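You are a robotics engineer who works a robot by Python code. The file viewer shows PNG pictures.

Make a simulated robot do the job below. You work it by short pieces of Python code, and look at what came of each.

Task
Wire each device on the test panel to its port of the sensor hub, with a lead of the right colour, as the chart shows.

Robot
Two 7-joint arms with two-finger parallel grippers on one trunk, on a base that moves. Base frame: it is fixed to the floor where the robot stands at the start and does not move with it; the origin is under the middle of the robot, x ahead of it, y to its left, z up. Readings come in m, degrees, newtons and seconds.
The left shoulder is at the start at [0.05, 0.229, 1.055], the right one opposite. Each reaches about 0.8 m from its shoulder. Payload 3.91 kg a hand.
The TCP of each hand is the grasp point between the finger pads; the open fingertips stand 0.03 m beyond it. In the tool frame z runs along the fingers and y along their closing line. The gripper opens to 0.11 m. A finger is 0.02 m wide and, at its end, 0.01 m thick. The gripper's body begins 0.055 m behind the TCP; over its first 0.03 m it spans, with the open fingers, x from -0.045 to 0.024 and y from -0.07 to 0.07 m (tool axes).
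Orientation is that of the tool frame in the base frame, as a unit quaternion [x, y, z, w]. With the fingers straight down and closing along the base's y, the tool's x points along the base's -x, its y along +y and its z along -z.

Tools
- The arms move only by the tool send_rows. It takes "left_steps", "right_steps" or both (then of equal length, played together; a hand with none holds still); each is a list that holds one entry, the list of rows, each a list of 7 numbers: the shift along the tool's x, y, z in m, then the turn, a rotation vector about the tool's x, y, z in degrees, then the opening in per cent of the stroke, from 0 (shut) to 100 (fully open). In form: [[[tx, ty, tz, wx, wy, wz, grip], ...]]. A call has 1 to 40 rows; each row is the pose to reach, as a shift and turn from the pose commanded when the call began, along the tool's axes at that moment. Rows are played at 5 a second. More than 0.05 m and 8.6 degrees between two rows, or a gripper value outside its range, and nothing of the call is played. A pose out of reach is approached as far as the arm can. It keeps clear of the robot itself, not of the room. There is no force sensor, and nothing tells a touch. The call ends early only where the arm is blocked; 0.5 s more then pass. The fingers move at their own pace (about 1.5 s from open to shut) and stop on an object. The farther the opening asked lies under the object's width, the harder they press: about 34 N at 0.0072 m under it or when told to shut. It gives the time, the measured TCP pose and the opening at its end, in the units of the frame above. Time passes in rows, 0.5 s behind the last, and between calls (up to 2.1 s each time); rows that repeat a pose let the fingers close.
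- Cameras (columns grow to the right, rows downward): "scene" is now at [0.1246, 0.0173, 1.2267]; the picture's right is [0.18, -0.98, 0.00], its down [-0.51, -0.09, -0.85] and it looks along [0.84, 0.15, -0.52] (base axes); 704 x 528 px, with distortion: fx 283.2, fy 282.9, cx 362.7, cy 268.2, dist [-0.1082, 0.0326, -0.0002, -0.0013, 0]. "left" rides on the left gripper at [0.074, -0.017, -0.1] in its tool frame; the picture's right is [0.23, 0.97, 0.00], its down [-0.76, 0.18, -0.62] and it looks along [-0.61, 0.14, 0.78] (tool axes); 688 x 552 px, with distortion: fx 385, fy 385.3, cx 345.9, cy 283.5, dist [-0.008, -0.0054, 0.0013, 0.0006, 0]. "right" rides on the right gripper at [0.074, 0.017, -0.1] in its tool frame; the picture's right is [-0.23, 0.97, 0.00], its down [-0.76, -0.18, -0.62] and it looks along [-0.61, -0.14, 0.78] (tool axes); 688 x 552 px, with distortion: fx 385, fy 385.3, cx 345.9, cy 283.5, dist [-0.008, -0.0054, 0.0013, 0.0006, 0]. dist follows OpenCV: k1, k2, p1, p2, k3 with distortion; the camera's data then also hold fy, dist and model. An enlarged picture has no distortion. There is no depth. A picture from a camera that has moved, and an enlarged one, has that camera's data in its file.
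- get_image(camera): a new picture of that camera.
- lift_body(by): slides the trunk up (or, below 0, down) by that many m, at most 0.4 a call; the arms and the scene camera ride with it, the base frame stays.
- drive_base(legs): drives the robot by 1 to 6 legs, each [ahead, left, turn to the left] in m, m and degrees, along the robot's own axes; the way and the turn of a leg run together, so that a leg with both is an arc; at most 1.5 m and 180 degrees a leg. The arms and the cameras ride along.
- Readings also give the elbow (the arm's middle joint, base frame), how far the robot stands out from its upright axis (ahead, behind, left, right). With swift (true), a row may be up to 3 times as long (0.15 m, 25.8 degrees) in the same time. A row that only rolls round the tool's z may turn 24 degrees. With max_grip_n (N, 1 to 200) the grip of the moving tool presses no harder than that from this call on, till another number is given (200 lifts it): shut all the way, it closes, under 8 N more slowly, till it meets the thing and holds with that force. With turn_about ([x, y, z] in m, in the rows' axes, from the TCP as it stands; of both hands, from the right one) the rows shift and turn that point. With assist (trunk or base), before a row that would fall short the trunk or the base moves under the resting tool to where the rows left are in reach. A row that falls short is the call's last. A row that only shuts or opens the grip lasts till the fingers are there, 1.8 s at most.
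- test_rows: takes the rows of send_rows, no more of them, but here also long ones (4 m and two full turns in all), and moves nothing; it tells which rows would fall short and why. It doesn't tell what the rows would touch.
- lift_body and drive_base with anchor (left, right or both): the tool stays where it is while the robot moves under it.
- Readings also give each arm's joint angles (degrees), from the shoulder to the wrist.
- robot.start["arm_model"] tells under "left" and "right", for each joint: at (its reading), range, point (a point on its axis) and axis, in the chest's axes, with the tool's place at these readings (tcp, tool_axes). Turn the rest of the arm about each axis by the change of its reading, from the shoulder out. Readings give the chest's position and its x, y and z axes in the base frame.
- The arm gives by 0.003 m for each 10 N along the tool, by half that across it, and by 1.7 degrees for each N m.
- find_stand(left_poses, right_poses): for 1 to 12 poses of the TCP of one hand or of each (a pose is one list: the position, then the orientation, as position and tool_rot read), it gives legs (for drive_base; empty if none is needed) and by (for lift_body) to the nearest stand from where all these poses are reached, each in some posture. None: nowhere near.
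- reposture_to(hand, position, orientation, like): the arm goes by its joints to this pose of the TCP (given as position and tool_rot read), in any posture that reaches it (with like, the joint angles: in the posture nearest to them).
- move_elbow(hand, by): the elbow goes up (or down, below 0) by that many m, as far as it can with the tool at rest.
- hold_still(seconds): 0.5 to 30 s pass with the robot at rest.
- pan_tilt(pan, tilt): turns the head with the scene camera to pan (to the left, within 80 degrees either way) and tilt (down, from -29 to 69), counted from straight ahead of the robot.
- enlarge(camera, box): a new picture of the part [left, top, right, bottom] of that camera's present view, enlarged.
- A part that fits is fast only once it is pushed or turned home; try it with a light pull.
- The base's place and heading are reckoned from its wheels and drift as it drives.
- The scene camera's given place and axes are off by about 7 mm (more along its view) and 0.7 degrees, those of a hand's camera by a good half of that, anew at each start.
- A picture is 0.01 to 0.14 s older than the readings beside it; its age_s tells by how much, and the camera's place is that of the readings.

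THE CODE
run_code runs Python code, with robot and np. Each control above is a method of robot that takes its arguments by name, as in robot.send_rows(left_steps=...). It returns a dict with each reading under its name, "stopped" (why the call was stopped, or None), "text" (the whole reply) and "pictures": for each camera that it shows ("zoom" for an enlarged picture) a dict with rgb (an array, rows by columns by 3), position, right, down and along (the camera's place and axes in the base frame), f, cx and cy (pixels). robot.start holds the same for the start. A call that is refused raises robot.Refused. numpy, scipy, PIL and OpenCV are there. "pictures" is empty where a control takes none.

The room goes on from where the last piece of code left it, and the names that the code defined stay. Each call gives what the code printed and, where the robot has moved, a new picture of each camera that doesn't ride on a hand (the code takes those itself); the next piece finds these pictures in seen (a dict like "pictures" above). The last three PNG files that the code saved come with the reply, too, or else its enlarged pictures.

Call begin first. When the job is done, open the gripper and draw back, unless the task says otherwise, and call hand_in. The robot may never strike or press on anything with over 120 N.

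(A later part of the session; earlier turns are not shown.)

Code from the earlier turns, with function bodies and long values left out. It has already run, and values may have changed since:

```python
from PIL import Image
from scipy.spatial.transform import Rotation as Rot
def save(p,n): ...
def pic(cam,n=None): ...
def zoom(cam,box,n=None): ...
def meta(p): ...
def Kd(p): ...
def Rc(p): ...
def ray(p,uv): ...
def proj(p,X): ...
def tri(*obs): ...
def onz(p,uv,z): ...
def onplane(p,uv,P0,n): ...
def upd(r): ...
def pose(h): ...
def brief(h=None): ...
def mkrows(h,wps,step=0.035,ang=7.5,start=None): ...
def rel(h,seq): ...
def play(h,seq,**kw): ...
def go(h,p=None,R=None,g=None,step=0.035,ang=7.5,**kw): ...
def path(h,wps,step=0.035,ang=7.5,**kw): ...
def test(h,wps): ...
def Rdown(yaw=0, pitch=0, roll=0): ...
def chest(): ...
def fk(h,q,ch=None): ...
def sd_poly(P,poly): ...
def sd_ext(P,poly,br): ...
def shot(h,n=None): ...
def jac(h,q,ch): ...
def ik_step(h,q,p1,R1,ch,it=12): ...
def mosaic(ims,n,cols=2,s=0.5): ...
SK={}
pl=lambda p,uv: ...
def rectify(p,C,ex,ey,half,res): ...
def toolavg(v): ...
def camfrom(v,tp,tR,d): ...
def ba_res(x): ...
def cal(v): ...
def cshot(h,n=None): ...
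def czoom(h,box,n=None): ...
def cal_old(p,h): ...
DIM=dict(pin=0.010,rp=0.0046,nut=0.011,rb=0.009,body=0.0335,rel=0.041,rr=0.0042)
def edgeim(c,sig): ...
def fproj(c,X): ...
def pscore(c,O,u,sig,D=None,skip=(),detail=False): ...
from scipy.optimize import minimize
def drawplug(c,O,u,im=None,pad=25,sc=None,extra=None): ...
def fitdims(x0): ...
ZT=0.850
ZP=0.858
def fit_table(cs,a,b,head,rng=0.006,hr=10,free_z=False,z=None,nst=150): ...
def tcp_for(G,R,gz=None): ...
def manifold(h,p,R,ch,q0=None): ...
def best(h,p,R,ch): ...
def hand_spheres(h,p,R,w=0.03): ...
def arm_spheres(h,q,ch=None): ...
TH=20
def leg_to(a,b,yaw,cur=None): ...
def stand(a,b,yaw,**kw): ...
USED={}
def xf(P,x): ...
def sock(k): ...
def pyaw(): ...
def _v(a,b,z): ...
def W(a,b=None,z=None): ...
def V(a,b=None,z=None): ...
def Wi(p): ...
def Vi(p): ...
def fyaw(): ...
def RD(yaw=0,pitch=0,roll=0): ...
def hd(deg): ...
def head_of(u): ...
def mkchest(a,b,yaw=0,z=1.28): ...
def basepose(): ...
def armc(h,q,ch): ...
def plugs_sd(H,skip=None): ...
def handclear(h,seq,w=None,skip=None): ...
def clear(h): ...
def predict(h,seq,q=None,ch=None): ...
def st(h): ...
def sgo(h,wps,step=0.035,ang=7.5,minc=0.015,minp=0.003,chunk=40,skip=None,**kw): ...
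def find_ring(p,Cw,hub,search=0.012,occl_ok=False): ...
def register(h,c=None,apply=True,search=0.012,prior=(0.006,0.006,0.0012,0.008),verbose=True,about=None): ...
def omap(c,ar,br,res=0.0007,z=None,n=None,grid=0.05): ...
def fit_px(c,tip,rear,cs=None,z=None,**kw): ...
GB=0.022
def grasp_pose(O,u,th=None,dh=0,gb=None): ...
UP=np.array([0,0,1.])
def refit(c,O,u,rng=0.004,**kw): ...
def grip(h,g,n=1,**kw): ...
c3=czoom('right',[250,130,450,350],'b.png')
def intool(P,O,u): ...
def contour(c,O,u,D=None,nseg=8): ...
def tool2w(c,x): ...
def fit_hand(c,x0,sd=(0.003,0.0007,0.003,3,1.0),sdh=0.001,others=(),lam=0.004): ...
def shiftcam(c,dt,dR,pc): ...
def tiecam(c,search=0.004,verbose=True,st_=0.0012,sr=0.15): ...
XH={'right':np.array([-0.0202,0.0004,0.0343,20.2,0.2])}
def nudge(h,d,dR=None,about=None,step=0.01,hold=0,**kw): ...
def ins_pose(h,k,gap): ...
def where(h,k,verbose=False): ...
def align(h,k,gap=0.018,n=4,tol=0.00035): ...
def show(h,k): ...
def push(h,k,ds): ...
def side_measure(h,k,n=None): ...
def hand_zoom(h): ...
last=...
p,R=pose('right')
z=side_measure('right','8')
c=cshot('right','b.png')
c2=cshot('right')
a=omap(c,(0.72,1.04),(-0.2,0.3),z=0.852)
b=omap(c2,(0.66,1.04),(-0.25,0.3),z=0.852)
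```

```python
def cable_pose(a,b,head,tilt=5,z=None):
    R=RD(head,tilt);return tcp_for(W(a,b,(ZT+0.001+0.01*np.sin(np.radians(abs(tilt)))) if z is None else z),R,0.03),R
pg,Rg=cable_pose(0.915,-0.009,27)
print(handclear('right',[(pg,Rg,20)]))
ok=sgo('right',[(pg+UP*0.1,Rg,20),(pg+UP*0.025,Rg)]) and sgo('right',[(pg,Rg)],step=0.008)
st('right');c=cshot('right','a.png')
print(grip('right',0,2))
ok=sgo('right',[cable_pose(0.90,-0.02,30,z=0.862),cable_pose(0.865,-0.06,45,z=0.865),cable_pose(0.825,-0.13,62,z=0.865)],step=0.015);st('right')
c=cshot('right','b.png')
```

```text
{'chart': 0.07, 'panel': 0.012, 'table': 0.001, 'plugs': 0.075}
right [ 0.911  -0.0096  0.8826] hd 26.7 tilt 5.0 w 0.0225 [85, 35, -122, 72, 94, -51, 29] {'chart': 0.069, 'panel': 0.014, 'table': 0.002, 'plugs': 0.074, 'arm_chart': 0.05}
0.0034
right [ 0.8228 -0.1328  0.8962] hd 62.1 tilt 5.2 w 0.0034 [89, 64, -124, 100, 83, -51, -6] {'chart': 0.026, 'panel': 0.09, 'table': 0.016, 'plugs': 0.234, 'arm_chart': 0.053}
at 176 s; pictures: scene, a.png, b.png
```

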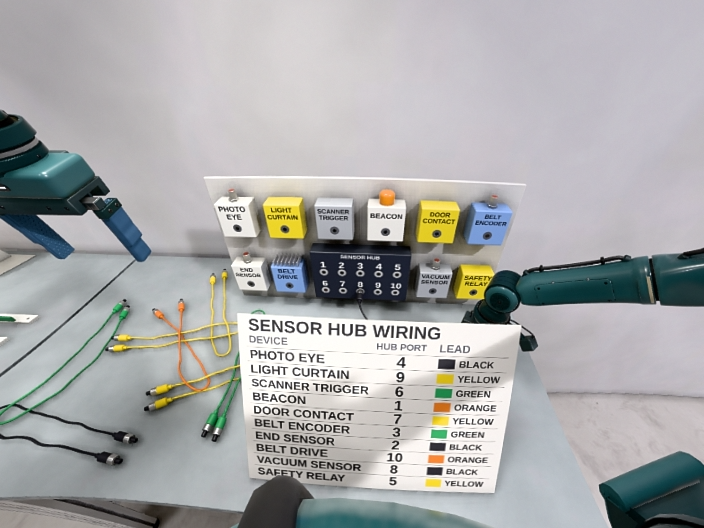

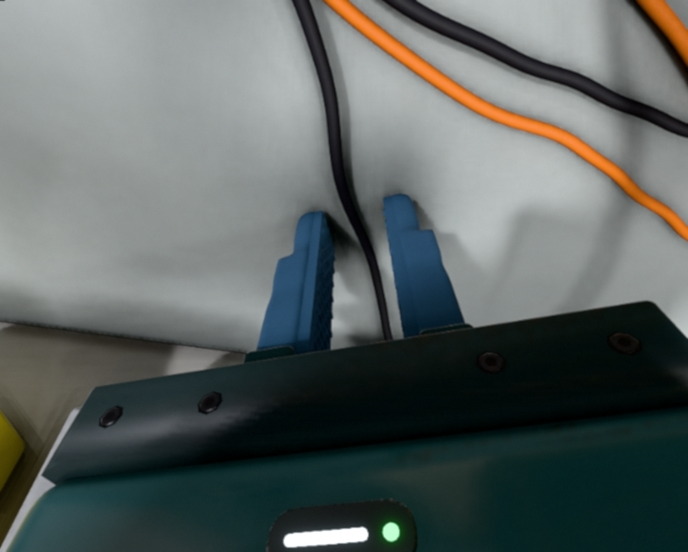

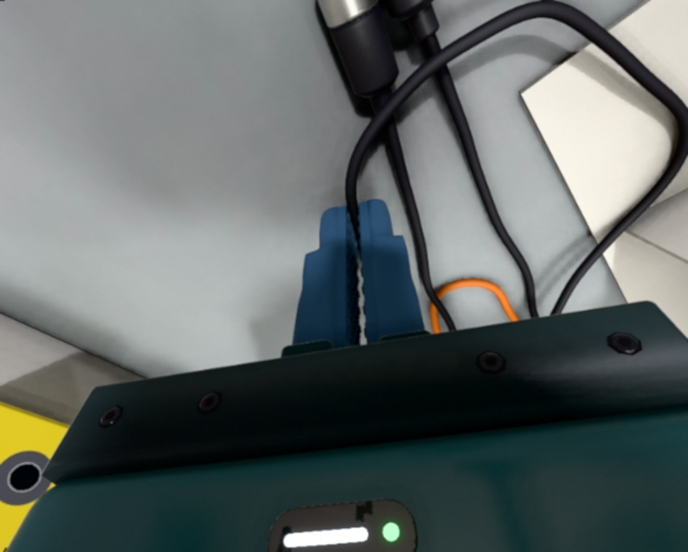

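```python
sgo('right',[cable_pose(0.825,-0.13,62,z=0.8535)],step=0.01);print(grip('right',14))
p,R=pose('right')
sgo('right',[(p+UP*0.05,R),(W(0.86,-0.07,1.02),RD(62,10),60)],step=0.025);st('right')
c=cshot('right','a.png');omap(c,(0.70,1.04),(-0.28,0.2),n='b.png');
```

```text
0.0154
right [ 0.8604 -0.0723  1.0203] hd 62.2 tilt 10.2 w 0.0661 [98, 62, -113, 101, 92, -64, -6] {'chart': 0.066, 'panel': 0.054, 'table': 0.14, 'plugs': 0.198, 'arm_chart': 0.098}
at 180 s; pictures: scene, a.png, b.png
```

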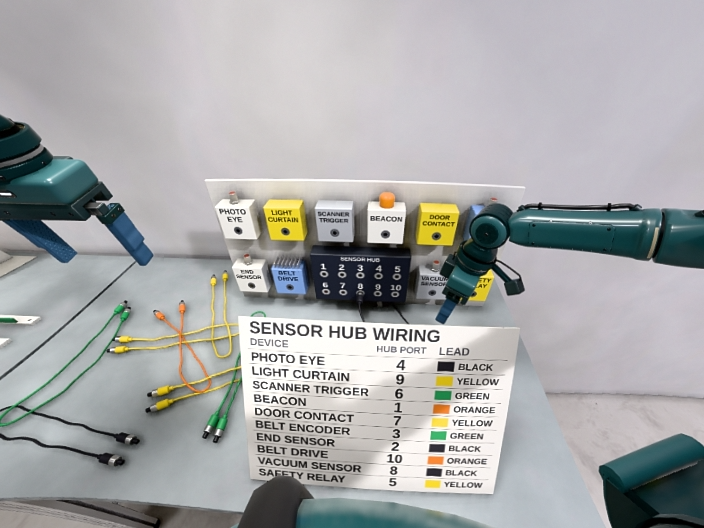

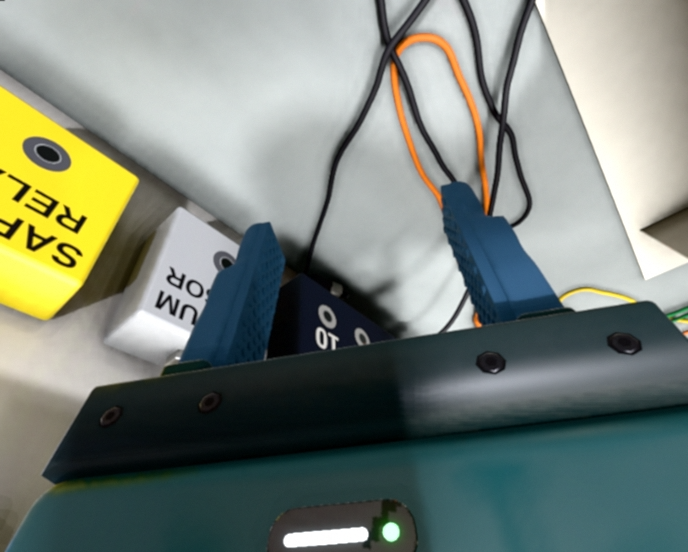

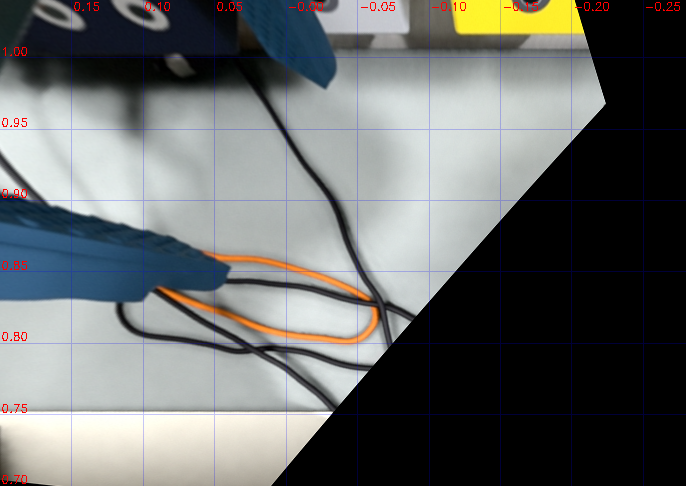

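```python
x=fit_hand(c3,np.r_[-0.0215,0,0.036,20,0],sd=(0.01,0.0007,0.01,5,1),sdh=0.01,lam=0.002)
pg,Rg=cable_pose(0.915,-0.024,32)
ok=sgo('right',[(pg+UP*0.1,Rg,22),(pg+UP*0.025,Rg)]) and sgo('right',[(pg,Rg)],step=0.008)
c=cshot('right');w=grip('right',0,2);print(w)
if 0.002<w<0.006:
    ok=sgo('right',[cable_pose(0.89,-0.045,35,z=0.862),cable_pose(0.835,-0.10,55,z=0.87)],step=0.015)
    ok=ok and sgo('right',[cable_pose(0.835,-0.08,70,z=1.0),cable_pose(0.83,-0.02,85,z=1.15),cable_pose(0.82,0.0,90,z=1.28)],step=0.025)
st('right');upd(robot.hold_still(seconds=2));upd(robot.pan_tilt(pan=-12,tilt=22))
cr=cshot('right','a.png')
```

```text
in hand [-20.42   0.36  34.98] pitch 19.7 yaw -0.0 score 0.380
0.0035
right [ 0.8166 -0.0016  1.3112] hd 90.1 tilt 4.9 w 0.0036 [125, 46, -98, 91, 117, -102, -24] {'chart': 0.181, 'panel': 0.176, 'table': 0.431, 'plugs': 0.382, 'arm_chart': 0.204}
at 194 s; pictures: scene, a.png
```

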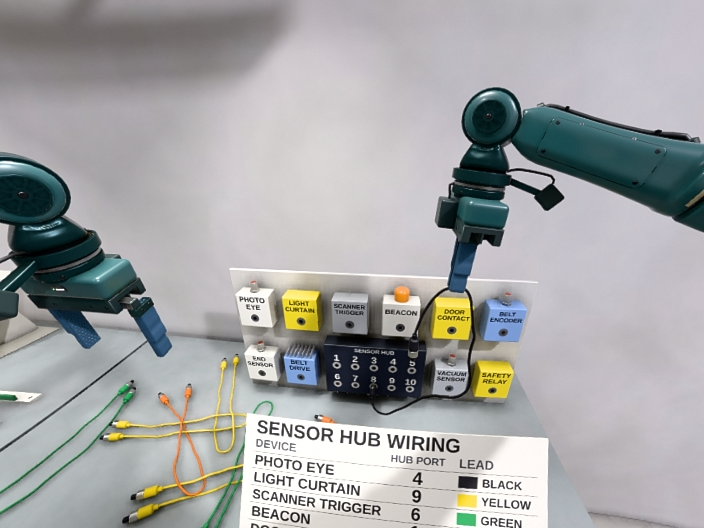

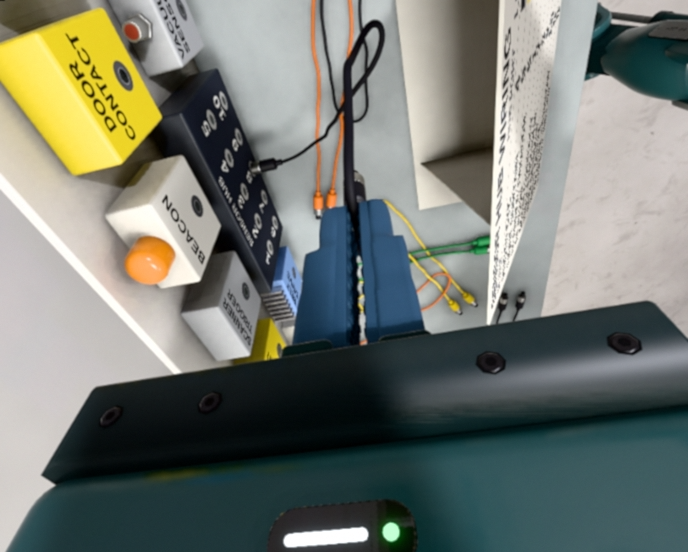

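```python
sgo('right',[cable_pose(0.82,0.0,90,z=1.32)],step=0.015)
Rl=RD(-75,70);G=W(0.82,0.06,1.21)
print(best('left',tcp_for(G,Rl),Rl,chest()))
ok=sgo('left',[(W(0.74,0.36,1.27),RD(-60,40),45),(tcp_for(G,Rl,0.13),Rl)]);st('left')
upd(robot.hold_still(seconds=1.5))
cl=cshot('left','a.png');Sx=zoom('scene',[370,230,490,350],'b.png')
```

```text
(0.123, 0.123, [100, 17, -102, 84, 163, -29, -69])
left [0.7844 0.1767 1.254 ] hd -75.0 tilt 69.9 w 0.0497 [75, 28, -61, 92, 118, -54, -41] {'chart': 0.067, 'panel': 0.159, 'table': 0.343, 'plugs': 0.324, 'arm_chart': 0.148}
at 201 s; pictures: scene, a.png, b.png
```

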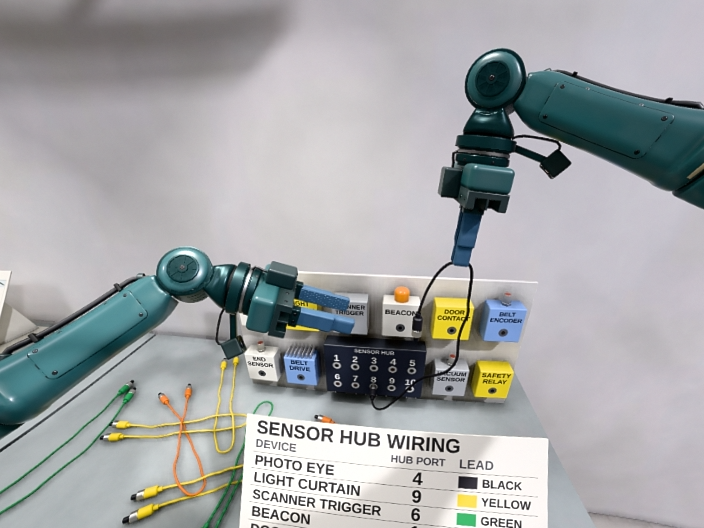

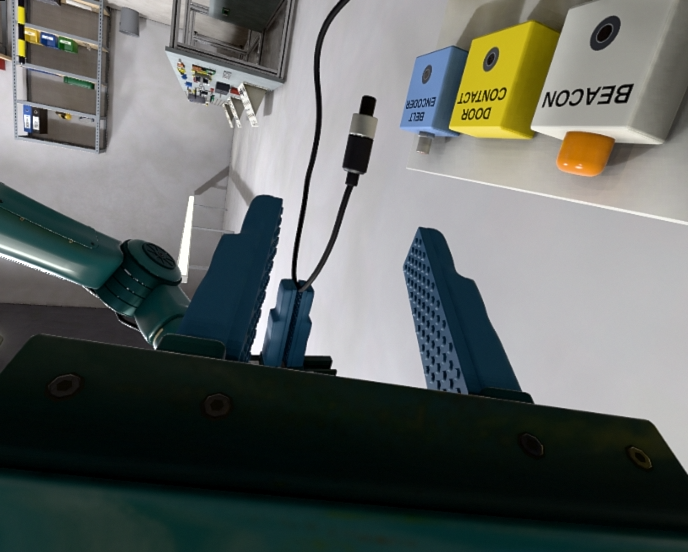

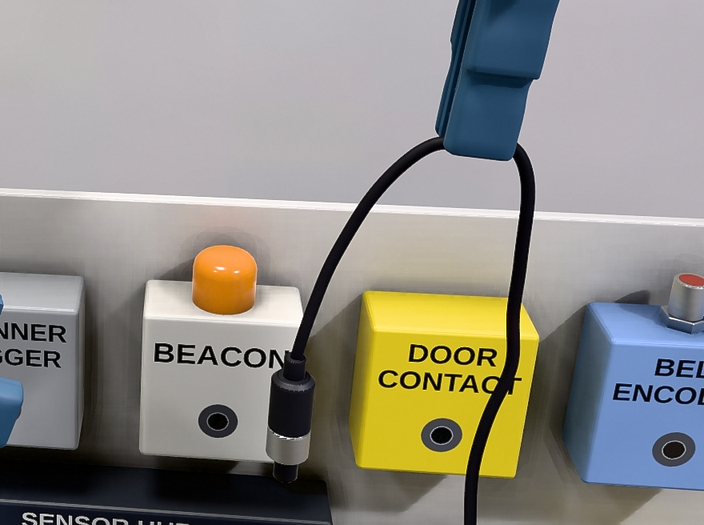

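```python
t,e=tri((cl,(369,96)),(Sx,(284,481)));r_,e2=tri((cl,(351,185)),(Sx,(295,358)));print(Wi(t),e,Wi(r_),e2)
Rl2=RD(105,-70);pl0=tcp_for(G,Rl,0.15)
Rmid=Rl*Rot.from_euler('z',90,degrees=True);Rmid2=Rl*Rot.from_euler('z',-90,degrees=True)
for Rm_ in(Rmid,Rmid2):print(predict('left',mkrows('left',[(pl0,Rl),(pl0,Rm_),(pl0,Rl2)])))
Rm_=Rmid if predict('left',mkrows('left',[(pl0,Rl),(pl0,Rmid),(pl0,Rl2)]))[1]<0.003 else Rmid2
ok=sgo('left',[(pl0,Rl),(pl0,Rm_),(pl0,Rl2),(tcp_for(G,Rl2,0.10),Rl2)]);st('left')
cl2=cshot('left','a.png');print(proj(cl2,t),proj(cl2,r_))
```

```text
[0.8298 0.0467 1.18  ] [0.0016, 0.0016] [0.8307 0.0461 1.2334] [0.0018, 0.0018]
(0.055, 0.1488, [45, -6, -14, 110, 77, -97, -169])
(0.162, 0.0002, [98, 35, -93, 92, 154, -42, 117])
left [0.7983 0.1527 1.2458] hd 105.1 tilt 69.7 w 0.0497 [91, 28, -85, 89, 140, -40, 127] {'chart': 0.107, 'panel': 0.143, 'table': 0.375, 'plugs': 0.31, 'arm_chart': 0.146}
[332.5809 182.1482] [350.9172 103.1451]
at 207 s; pictures: scene, a.png
```

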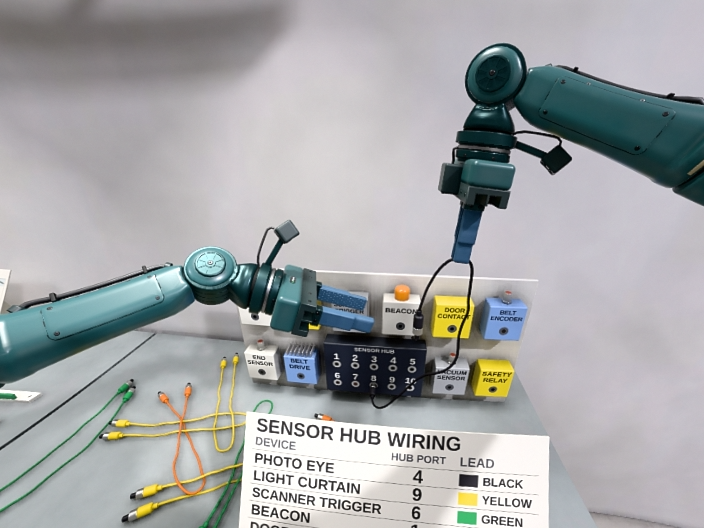

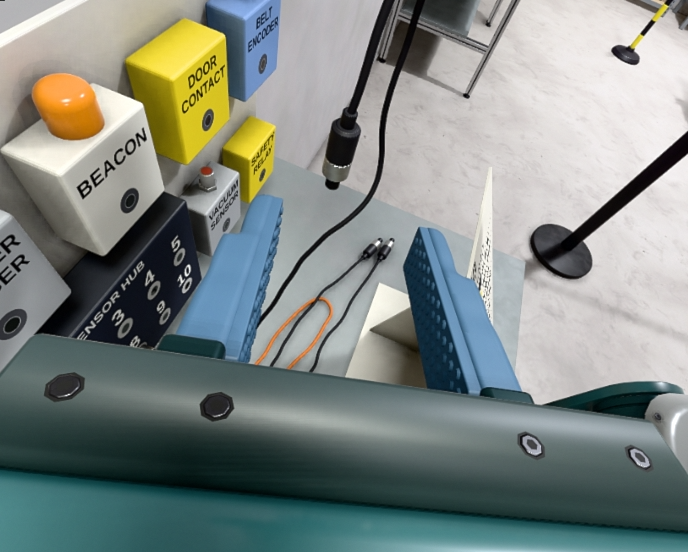

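```python
def fit_free(cs,O,u,rng=0.004,ar=5,lam=0.0002,sc=None):
    e1=np.cross(u,[0.3,0.9,0.2]);e1/=np.linalg.norm(e1);e2=np.cross(u,e1);M=O-u*0.012
    def un(x):
        v=u+(e1*x[3]+e2*x[4])*0.05;v/=np.linalg.norm(v);return M+x[:3]*1e-3+v*0.012,v
    def cost(x,mm):
        O_,u_=un(x);return -np.mean([pscore(c,O_,u_,max(0.8,round(mm*1e-3*c['f']/np.linalg.norm(M-c['position']),1))) for c in cs])+lam*(x@x)
    rs=np.random.RandomState(0);X=rs.uniform(-1,1,(250,5))*np.array([rng*1e3]*3+[ar/3]*2);X[0]=0
    X=X[np.argsort([cost(x,1.3) for x in X])[:4]];out=[]
    for x in X:
        for mm in(1.0,0.4): r=minimize(cost,x,args=(mm,),method='Nelder-Mead',options=dict(initial_simplex=np.vstack([x,x+np.eye(5)*mm]),xatol=0.03,fatol=1e-5));x=r.x
        out.append((r.fun,x))
    f,x=min(out,key=lambda t:t[0]);O_,u_=un(x);print('free',Wi(O_),Vi(u_),'score %.3f'%-f);return O_,u_
t,e=tri((cl,(369,96)),(cl2,(332,186)));r_,e2=tri((cl,(351,185)),(cl2,(350,110)));print(Wi(t),e,Wi(r_),e2)
u=(t-r_)/np.linalg.norm(t-r_);O,u=fit_free([cl,cl2],t-u*0.0116,u)
def air_pose(O,u,zdir,th=None,gz=0.022,gb=None):
    th=np.radians(TH if th is None else th);n=zdir-u*(zdir@u);n/=np.linalg.norm(n)
    z=n*np.cos(th)+u*np.sin(th);x=-(u*np.cos(th)-n*np.sin(th));R=Rot.from_matrix(np.c_[x,np.cross(z,x),z])
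    return tcp_for(O-u*(GB if gb is None else gb),R,gz),R
pg,Rg=air_pose(O,u,hd(-75))
ok=sgo('left',[(pg-Rg.apply([0,0,0.035]),Rg,40)],step=0.02);cl3=cshot('left')
O2,u2=fit_free([cl,cl2,cl3],O,u,rng=0.002)
mosaic([drawplug(cl,O2,u2),drawplug(cl2,O2,u2),drawplug(cl3,O2,u2)],'a.png',3,1)
```

```text
[0.8287 0.0484 1.1788] [0.0006, 0.0006] [0.8293 0.0486 1.2317] [0.0006, 0.0006]
free [0.8295 0.0473 1.1901] [ 0.0045 -0.0212 -0.9998] score 0.387
free [0.8295 0.0483 1.19  ] [ 0.0011 -0.0115 -0.9999] score 0.381
at 209 s; pictures: scene, a.png
```

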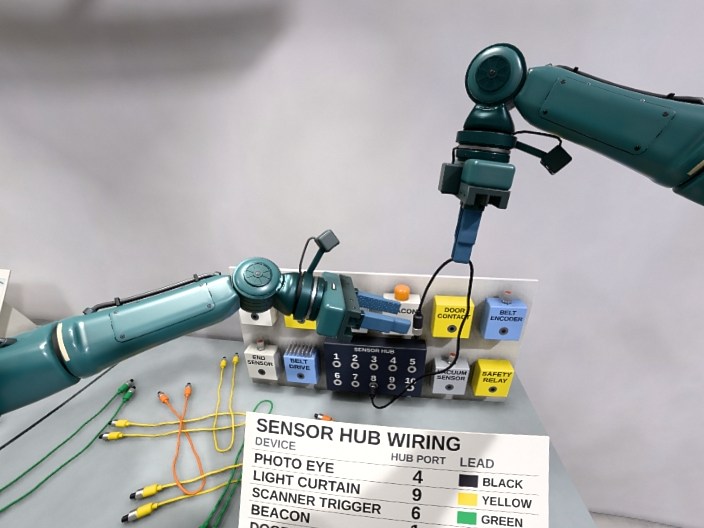

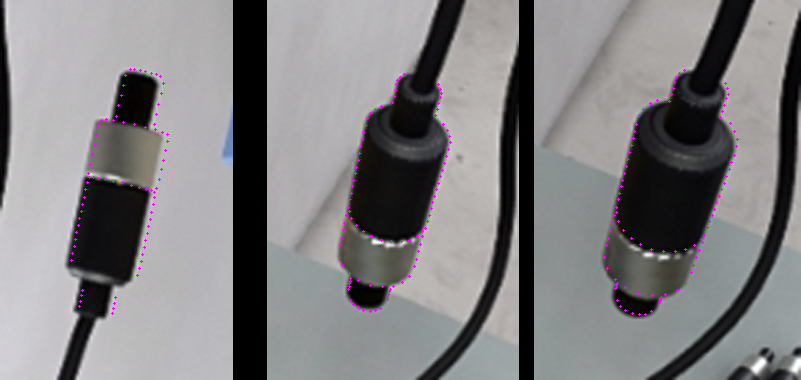

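```python
pg,Rg=air_pose(O2,u2,hd(-75))
ok=sgo('left',[(pg,Rg)],step=0.008);print(grip('left',0,2));PG=pose('left')
def x_from(P,O,u):
    Ot,ut=intool(P,O,u);return np.r_[Ot[0],0,Ot[2],np.degrees(np.arctan2(ut[2],-ut[0])),0]
x0=x_from(PG,O2,u2);print(x0)
def hand_zoom(h,tie=False):
    z=czoom(h,[270,150,430,310] if h=='right' else [262,150,422,310])
    return shiftcam(z,*tiecam(cshot(h),verbose=False)) if tie else z
z=hand_zoom('left');XH['left']=fit_hand(z,x0,sdh=0.002,lam=0.002)
print(grip('right',50));p,R=pose('right')
sgo('right',[(p+V(0,-0.03,0.03),R),(W(0.74,-0.22,1.33),RD(45,5)),(W(0.68,-0.25,1.30),RD(15,10))])
z2=hand_zoom('left');XH['left']=fit_hand(z2,XH['left'],sdh=0.002,lam=0.002)
mosaic([drawplug(z,*tool2w(z,XH['left'])),drawplug(z2,*tool2w(z2,XH['left']))],'a.png',2,1)
print('post',Wi(onz(cl2,(565,250),0)))
for cb in [(0.34,-0.03,0),(0.32,-0.03,-12),(0.32,0.02,-12),(0.30,-0.05,-20)]:
    print(cb,[best('left',*ins_pose('left','VAC',g),mkchest(*cb)) for g in(0.035,0)])
```

```text
0.0143
[-0.0217  0.      0.0289 19.7163  0.    ]
in hand [-22.33  -0.03  30.26] pitch 18.3 yaw -0.4 score 0.421
0.0548
REFUSED by my check {'chart': 0.165, 'panel': 0.177, 'table': 0.42, 'plugs': 0.429} (0.208, 0.0665, [170, 85, -128, 122, 112, -115, 43])
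in hand [-22.59  -0.02  30.46] pitch 18.0 yaw -0.4 score 0.425
post [-0.1805 -1.3715  0.    ]
(0.34, -0.03, 0) [(0.066, 0.035, [100, -13, -144, 61, 114, -41, 67]), (0.069, 0.031, [95, -15, -146, 47, 122, -45, 55])]
(0.32, -0.03, -12) [(0.078, 0.048, [104, 2, -146, 72, 105, -39, 77]), (0.088, 0.051, [99, 2, -144, 61, 110, -42, 66])]
(0.32, 0.02, -12) [(0.072, 0.045, [101, -5, -146, 63, 113, -42, 73]), (0.077, 0.041, [95, -5, -143, 50, 115, -47, 63])]
(0.3, -0.05, -20) [(0.081, 0.053, [104, 19, -143, 80, 94, -42, 81]), (0.097, 0.061, [102, 16, -146, 70, 105, -40, 70])]
at 213 s; pictures: scene, a.png
```

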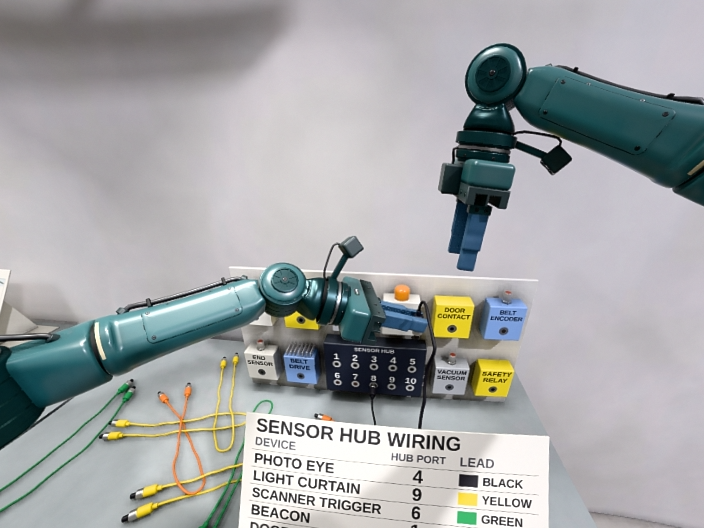

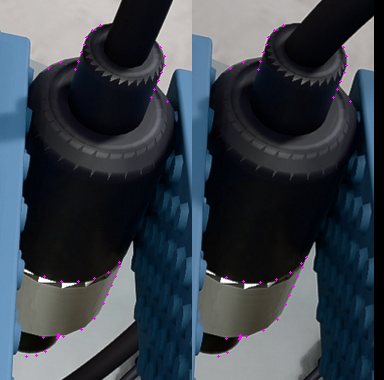

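```python
p,R=pose('right')
ok=sgo('right',[(p+V(0,-0.05,0.01),R),(W(0.78,-0.22,1.27),RD(50,10)),(W(0.74,-0.27,1.24),RD(15,20))]);st('right')
G=W(0.84,0.10,1.2)
wps=[(tcp_for(G,RD(100,-30)),RD(100,-30)),(tcp_for(G,RD(60,0)),RD(60,0)),(tcp_for(W(0.87,0.10,1.17),RD(0,15)),RD(0,15))]
print(predict('left',mkrows('left',wps)))
if ok: ok=sgo('left',wps);st('left')
upd(robot.pan_tilt(pan=-12,tilt=33))
```

```text
right [ 0.7393 -0.2691  1.239 ] hd 14.9 tilt 19.7 w 0.0548 [136, 104, -96, 124, 95, -110, 24] {'chart': 0.135, 'panel': 0.219, 'table': 0.359, 'plugs': 0.486, 'arm_chart': 0.232}
(0.126, 0.0061, [105, -14, -92, 50, 94, -85, 46])
REFUSED by my check {'chart': 0.104, 'panel': 0.091, 'table': 0.315, 'plugs': 0.24} (0.126, 0.0061, [105, -14, -92, 50, 94, -85, 46])
left [0.823  0.0689 1.2194] hd 105.2 tilt 70.9 w 0.0143 [88, 14, -86, 81, 136, -34, 128] {'chart': 0.097, 'panel': 0.112, 'table': 0.347, 'plugs': 0.285, 'arm_chart': 0.102}
at 217 s; pictures: scene
```

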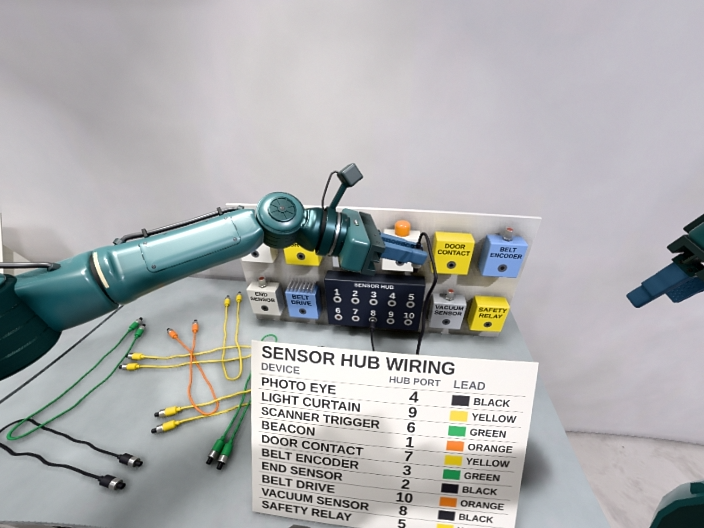

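```python
G=W(0.81,0.15,1.2)
wps=[(tcp_for(G,RD(100,-35)),RD(100,-35)),(tcp_for(G,RD(55,0)),RD(55,0)),(tcp_for(W(0.84,0.13,1.18),RD(0,15)),RD(0,15))]
ok=sgo('left',wps);st('left')
if ok:
    r=upd(robot.drive_base(legs=[leg_to(0.30,0.0,-10)],anchor='left'));print(r['stopped'],basepose());st('left');st('right')
    upd(robot.pan_tilt(pan=12,tilt=35))
```

```text
left [0.8338 0.1298 1.206 ] hd -0.0 tilt 15.0 w 0.0143 [114, -6, -103, 65, 106, -78, 50] {'chart': 0.129, 'panel': 0.121, 'table': 0.326, 'plugs': 0.259, 'arm_chart': 0.215}
None (0.3007658730381868, -0.0007288830260568663, -9.09785953379421)
left [0.833  0.1366 1.2054] hd 0.5 tilt 14.8 w 0.0143 [123, 44, -113, 100, 100, -80, 62] {'chart': 0.128, 'panel': 0.122, 'table': 0.325, 'plugs': 0.259, 'arm_chart': 0.216}
right [ 0.5212 -0.4977  1.2378] hd -12.5 tilt 19.8 w 0.0548 [137, 104, -97, 124, 95, -110, 24] {'chart': 0.381, 'panel': 0.488, 'table': 0.357, 'plugs': 0.755, 'arm_chart': 0.363}
at 228 s; pictures: scene
```

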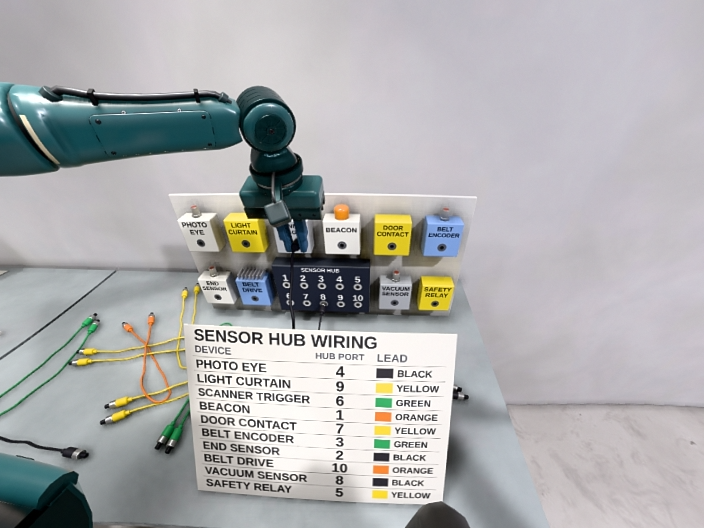

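```python
r=upd(robot.drive_base(legs=[leg_to(0.325,-0.01,-9)]));print(r['stopped'],basepose())
register('left',search=0.02);register('left')
p,R=ins_pose('left','VAC',0.04)
ok=sgo('left',[(p+UP*0.15+V(-0.01,0,0),R)]);st('left')
print(predict('left',mkrows('left',[(p,R)])))
def elbow_up(h,by=0.05):
    r=upd(robot.move_elbow(hand=h,by=by))
elbow_up('left');st('left');print(predict('left',mkrows('left',[(p,R)])))
register('left');p,R=ins_pose('left','VAC',0.04)
ok=sgo('left',[(p,R)],step=0.025,chunk=3);st('left')
c=cshot('left','a.png')
```

```text
None (0.32136973268762176, -0.01021207697885496, -8.69785953379421)
reg ['1', '3', '4', '5', '6', '9', '10', 'VAC', 'BEACON', 'DRIVE', 'END', 'CURT', 'EYE', 'RELAY', 'DOOR'] [-1.7  6.4 -0.1] yaw 0.49 rms 0.14
reg ['1', '3', '4', '5', '6', '9', '10', 'VAC', 'BEACON', 'DRIVE', 'END', 'CURT', 'EYE', 'RELAY', 'DOOR'] [-0.3  0.1  0.1] yaw 0.01 rms 0.14
left [ 0.8921 -0.0625  1.1051] hd 0.5 tilt 18.0 w 0.0142 [107, 12, -113, 78, 93, -70, 75] {'chart': 0.067, 'panel': 0.055, 'table': 0.225, 'plugs': 0.223, 'arm_chart': 0.151}
(0.06, 0.0, [92, 8, -121, 69, 84, -57, 78])
left [ 0.892  -0.063   1.1052] hd 0.4 tilt 17.9 w 0.0142 [118, 5, -131, 78, 111, -57, 72] {'chart': 0.067, 'panel': 0.055, 'table': 0.225, 'plugs': 0.223, 'arm_chart': 0.162}
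(0.07, 0.0, [101, 0, -139, 69, 102, -45, 77])
reg ['2', '3', '4', '5', '6', '7', '9', '10', 'VAC', 'RELAY'] [ 0.2 -1.1 -0.5] yaw -0.01 rms 0.06
left [ 0.9027 -0.0628  0.9577] hd 0.6 tilt 18.0 w 0.0142 [96, 5, -127, 69, 90, -54, 78] {'chart': 0.045, 'panel': 0.045, 'table': 0.077, 'plugs': 0.147, 'arm_chart': 0.066}
at 235 s; pictures: scene, a.png
```

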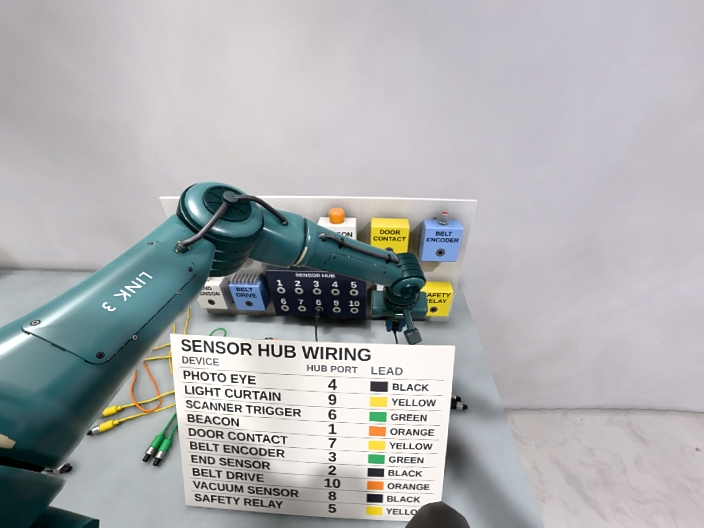

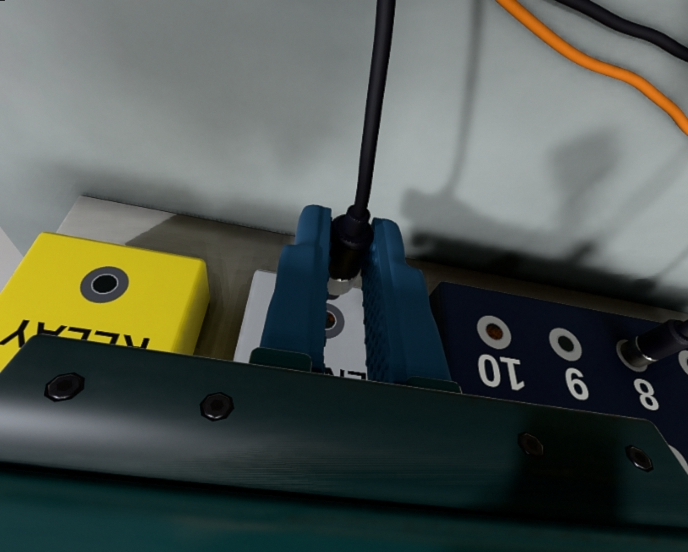

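```python
ok=sgo('right',[(W(0.72,-0.32,1.18),RD(40,20),100),(W(0.83,-0.25,1.05),RD(65,32))]);st('right')
cs_=cshot('right');O,u=tool2w(cshot('left'),XH['left']);u_=proj(cs_,O-u*0.012)
z=shiftcam(czoom('right',[u_[0]-60,u_[1]-48,u_[0]+60,u_[1]+48]),*tiecam(cs_));zl=hand_zoom('left',True)
xm=fit_hand(zl,XH['left'],sdh=0.01,lam=0.002)
x=fit_hand(zl,XH['left'],others=[z],sdh=0.01,lam=0.001)
mosaic([drawplug(zl,*tool2w(zl,x)),drawplug(z,*tool2w(zl,x))],'a.png',2,1);save(cs_,'b.png')
```

```text
right [ 0.8304 -0.2494  1.0501] hd 64.8 tilt 32.0 w 0.1098 [92, 45, -105, 88, 113, -50, -41] {'chart': 0.095, 'panel': 0.079, 'table': 0.171, 'plugs': 0.366, 'arm_chart': 0.204}
tie ['10', 'VAC', 'RELAY'] [-0.57 -0.19 -0.06] [0.02 0.02 0.03] rms 0.05
in hand [-22.44   0.03  30.5 ] pitch 18.8 yaw -0.2 score 0.380
in hand [-21.59  -0.17  29.4 ] pitch 19.4 yaw -0.1 score 0.378
at 239 s; pictures: scene, a.png, b.png
```

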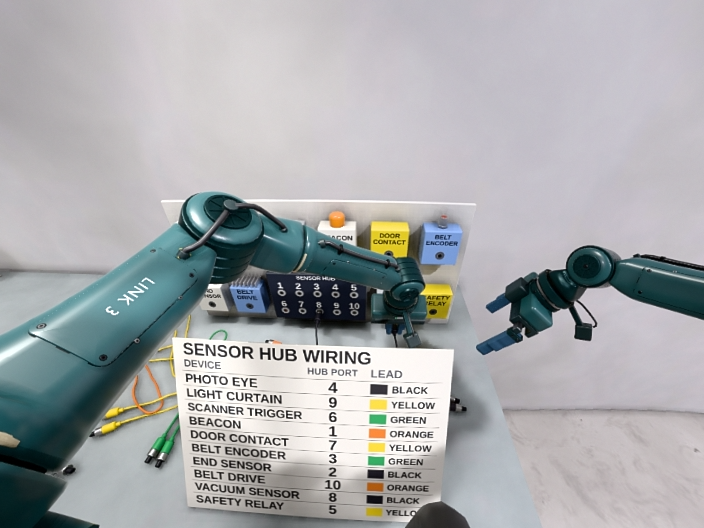

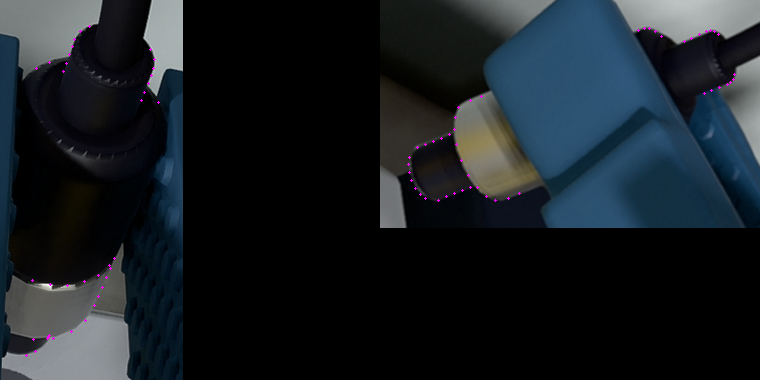

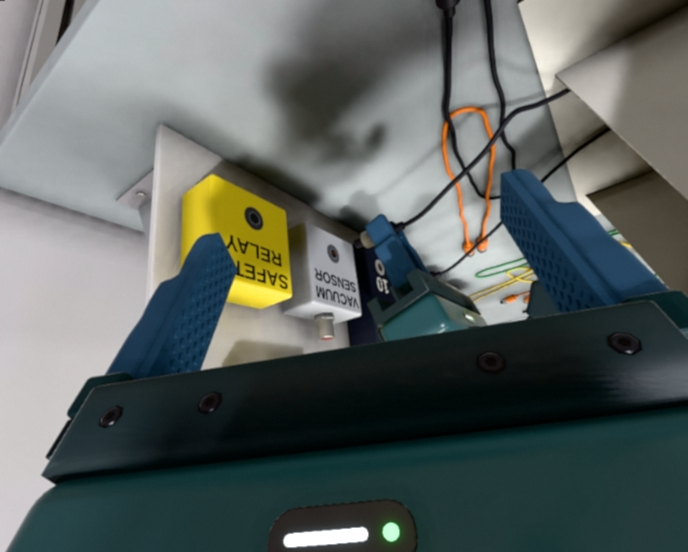

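```python
XH['left']=x
def insert(h,k,colour,maxlag=0.0125):
    c,e=align(h,k,0.018,n=4,tol=0.0005);cmd=e[0];log=[]
    def stepf(d,lat=(0,0)):
        nonlocal cmd
        ok=nudge(h,V(d,*lat),step=0.002);cmd+=d;c,e,uw,O,u=where(h,k);log.append('%.1f:%s'%(cmd*1000,(e*1000).round(1).tolist()));return ok,e,uw
    ok,e,uw=stepf(-0.0135-cmd);et=e+uw*DIM['pin']
    for i in range(2):
        if np.abs(et[1:]).max()<0.0006: break
        ok,e,uw=stepf(0,-0.7*et[1:]);et=e+uw*DIM['pin']
    ok,e,uw=stepf(0.003);ok,e,uw=stepf(0.003)
    if e[0]<-0.0107:
        print(log,'pin does not enter');nudge(h,V(-0.018-cmd,0,0));return False
    while e[0]<-0.0009 and cmd-e[0]<maxlag and ok: ok,e,uw=stepf(0.0025)
    if e[0]<-0.0009: print(log,'not seated');nudge(h,V(e[0]-cmd,0,0));return False
    e0=e[0];ok,e,uw=stepf(e0-cmd);ok,e,uw=stepf(-0.0025);held=abs(e[0]-e0)<0.0005;ok,e,uw=stepf(0.0025)
    print(' '.join(log));print('seated',round(e0*1000,2),'holds' if held else 'MOVED on pull')
    if held: USED[k]=colour
    return held
def gap_check(h,k):
    c=cshot(h);t=tiecam(c,verbose=False);u_=proj(c,W(SK[k]-[0.018,0,0]));z=shiftcam(czoom(h,[u_[0]-70,u_[1]-56,u_[0]+70,u_[1]+56]),*t)
    gs=np.arange(-0.002,0.008,0.00025);s=[pscore(z,W(SK[k]-[g,0,0]),V(1,0,0),3,skip=('pin','tip')) for g in gs];g=gs[int(np.argmax(s))]
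    print('gap at',k,'%.2f mm'%(g*1000),'score %.2f'%max(s));return drawplug(z,W(SK[k]),V(1,0,0))
def release(h,k,up=0.08,back=0.02,side=0):
    grip(h,27);p,R=pose(h)
    ok=sgo(h,[(p+V(-0.008,0,0.025),R),(p+V(-back,side,up),R,50)],step=0.015,skip=k);return gap_check(h,k)
if insert('left','VAC','black'): Image.fromarray(release('left','VAC')).save('a.png')
st('left')
```

```text
tie ['9', '10', 'RELAY'] [-0.7  -0.64  1.13] [ 0.02 -0.01 -0.04] rms 0.03
  face [-41.26  -2.68   2.16] tip [-29.66  -2.61   1.88] axis deg [ 0.33 -1.4 ]
  face [-19.39   0.51   1.42] tip [-7.79  0.48  1.42] axis deg [-0.14 -0.  ]
  face [-17.55   0.57  -0.82] tip [-5.95  0.55 -0.82] axis deg [-0.13  0.  ]
  face [-17.84   0.16   0.65] tip [-6.24  0.14  0.66] axis deg [-0.12  0.04]
-13.5:[-12.8, 1.0, 0.7] -13.5:[-12.8, -0.0, 0.7] -13.5:[-12.7, 0.0, -0.4] -10.5:[-11.0, 0.2, -0.7] -7.5:[-9.2, 0.2, -0.5] -5.0:[-7.4, 0.3, -0.4] -2.5:[-6.3, 0.1, -0.4] 0.0:[-5.2, 0.1, -0.4] 2.5:[-2.4, 0.1, -0.3] 5.0:[-0.7, 0.0, -0.3] -0.7:[-0.7, 0.1, -0.3] -3.2:[-0.8, 0.1, -0.3] -0.7:[-0.8, 0.1, -0.3]
seated -0.72 holds
gap at VAC 1.00 mm score 0.35
left [ 0.9193 -0.0602  1.0341] hd 0.1 tilt 19.5 w 0.0552 [100, 8, -121, 70, 91, -60, 73] {'chart': 0.068, 'panel': 0.03, 'table': 0.154, 'plugs': 0.068, 'arm_chart': 0.115}
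at 251 s; pictures: scene, a.png
```

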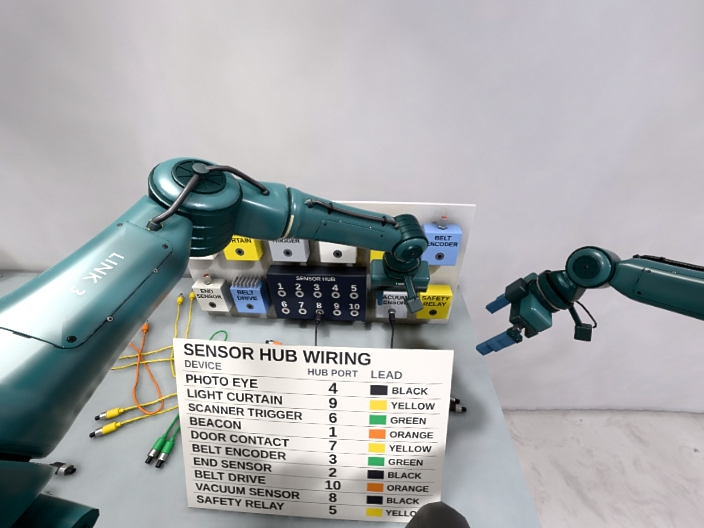

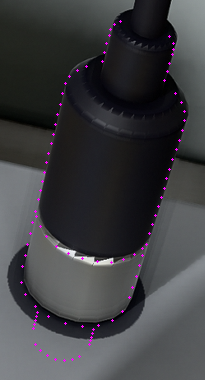

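```python
a=gap_check('right','VAC');b=gap_check('left','8')
cs_=cshot('right');u_=proj(cs_,W(SK['VAC']-[0.01,0,0]));czoom('right',[u_[0]-40,u_[1]-32,u_[0]+40,u_[1]+32],'a.png')
mosaic([a,b],'b.png',2,1)
```

```text
gap at VAC 0.75 mm score 0.30
Traceback (most recent call last):
  File "code60", line 2, in <module>
    a=gap_check('right','VAC');b=gap_check('left','8')
                                 ~~~~~~~~~^^^^^^^^^^^^
  File "code59", line 22, in gap_check
    c=cshot(h);t=tiecam(c,verbose=False);u_=proj(c,W(SK[k]-[0.018,0,0]));z=shiftcam(czoom(h,[u_[0]-70,u_[1]-56,u_[0]+70,u_[1]+56]),*t)
                                                                                    ~~~~~^^^^^^^^^^^^^^^^^^^^^^^^^^^^^^^^^^^^^^^^^
  File "code21", line 6, in czoom
    p=zoom(h,box,n);b=pic(h);b['tp'],b['tR']=pose(h);b['h']=h;c=cal(b)
  File "code2", line 10, in zoom
    p=robot.enlarge(camera=cam,box=[int(b) for b in box])['pictures']['zoom']
      ~~~~~~~~~~~~~^^^^^^^^^^^^^^^^^^^^^^^^^^^^^^^^^^^^^^
Refused: 706 is not a number from 0 to 688
at 251 s; pictures: 351_zoom.png
```

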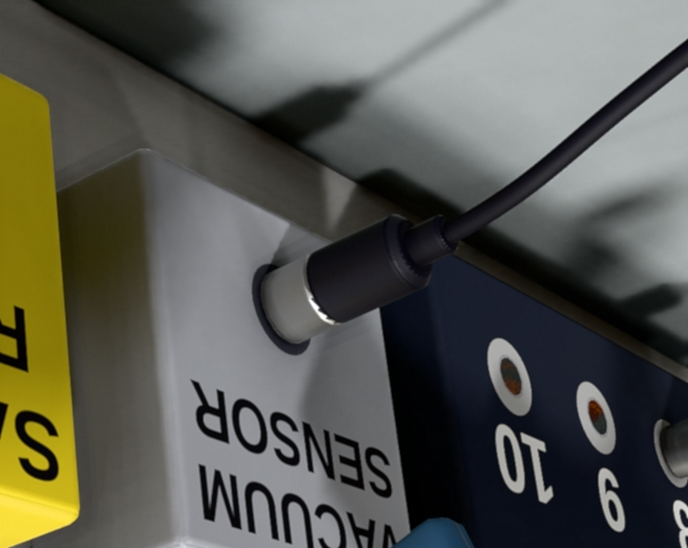

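```python
_cz=czoom
def czoom(h,box,n=None):
    l,t,r,b=box;dx=max(0,-l)-max(0,r-688);dy=max(0,-t)-max(0,b-552);return _cz(h,[l+dx,t+dy,r+dx,b+dy],n)
p,R=ins_pose('left','VAC',0.0007)
ok=sgo('left',[(p+V(-0.008,0,0.03),R,27),(p,R)],step=0.012,skip='VAC')
c,e,uw,O,u=where('left','VAC');print(e*1000);nudge('left',V(-e-[0.0007,0,0]));c,e,uw,O,u=where('left','VAC');print(e*1000)
print(grip('left',0,2))
push('left','VAC',[0,3,3,2.5,-8.5,-3.5,3.5])
Image.fromarray(release('left','VAC')).save('a.png');a=gap_check('right','VAC')
```

```text
[ 0.3879 -0.0147  1.1339]
[-0.5497 -0.1049 -0.0149]
0.0148
  +0 face [-0.48  0.23 -0.23] axis [0. 0.] w 0.0148
  +3 face [-0.46  0.23 -0.22] axis [ 0.01 -0.2 ] w 0.0148
  +3 face [-0.35  0.17 -0.18] axis [ 0.04 -0.83] w 0.0148
  +2.5 face [-0.3   0.12 -0.17] axis [ 0.08 -0.97] w 0.0148
  +-8.5 face [-0.37  0.13 -0.22] axis [ 0.02 -0.28] w 0.0148
  +-3.5 face [-0.44  0.19 -0.23] axis [-0.08  0.05] w 0.0148
  +3.5 face [-0.45  0.2  -0.21] axis [-0.1  -0.12] w 0.0148
gap at VAC 1.00 mm score 0.34
gap at VAC 0.75 mm score 0.29
at 262 s; pictures: scene, a.png
```

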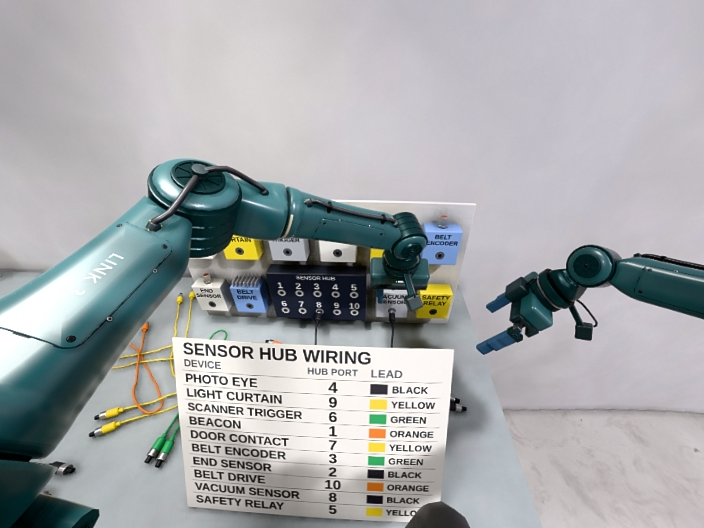

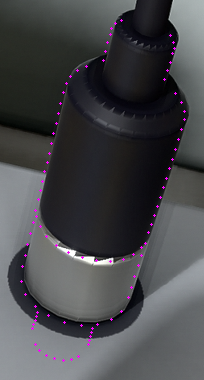

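```python
def park(h):
    cp,cR=chest();s=1 if h=='left' else -1;yaw=basepose()[2]
    tgt=cp+cR@np.array([0.40,0.33*s,0]);tgt[2]=1.27;R=RD(yaw,15);p,R0_=pose(h);wps=[]
    if p[2]<1.2: wps.append((np.r_[p[:2],1.22],R0_))
    return sgo(h,wps+[(tgt,R,60)])
sgo('left',[(W(0.90,-0.06,1.18),RD(0,10)),(W(0.86,0.16,1.20),RD(0,-5),100)])
c=cshot('left');omap(c,(0.68,1.0),(-0.15,0.55),n='a.png')
park('right')
G,R=W(0.875,0.23,ZP),RD(75,TH)
for cb in [(0.345,0.15,0),(0.345,0.3,0),(0.32,0.15,-15),(0.32,0.25,-15),(0.32,0.35,-15),(0.29,0.25,-28)]:
    print(cb,best('left',tcp_for(G,R),R,mkchest(*cb)),best('left',*cable_pose(0.87,0.17,75),mkchest(*cb)))
```

```text
(0.345, 0.15, 0) (0.025, -0.007, [88, -7, -142, 57, 105, -61, 137]) (0.032, -0.007, [89, -9, -144, 54, 123, -52, 127])
(0.345, 0.3, 0) None None
(0.32, 0.15, -15) (0.05, 0.019, [93, 12, -144, 71, 101, -58, 146]) (0.057, 0.025, [93, 11, -143, 68, 114, -48, 137])
(0.32, 0.25, -15) (0.03, 0.011, [87, -4, -143, 52, 110, -64, 142]) (0.035, 0.011, [88, -6, -146, 48, 129, -53, 132])
(0.32, 0.35, -15) None None
(0.29, 0.25, -28) (0.048, 0.029, [91, 15, -143, 63, 107, -61, 147]) (0.053, 0.031, [90, 14, -142, 60, 118, -51, 139])
at 268 s; pictures: scene, a.png
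```

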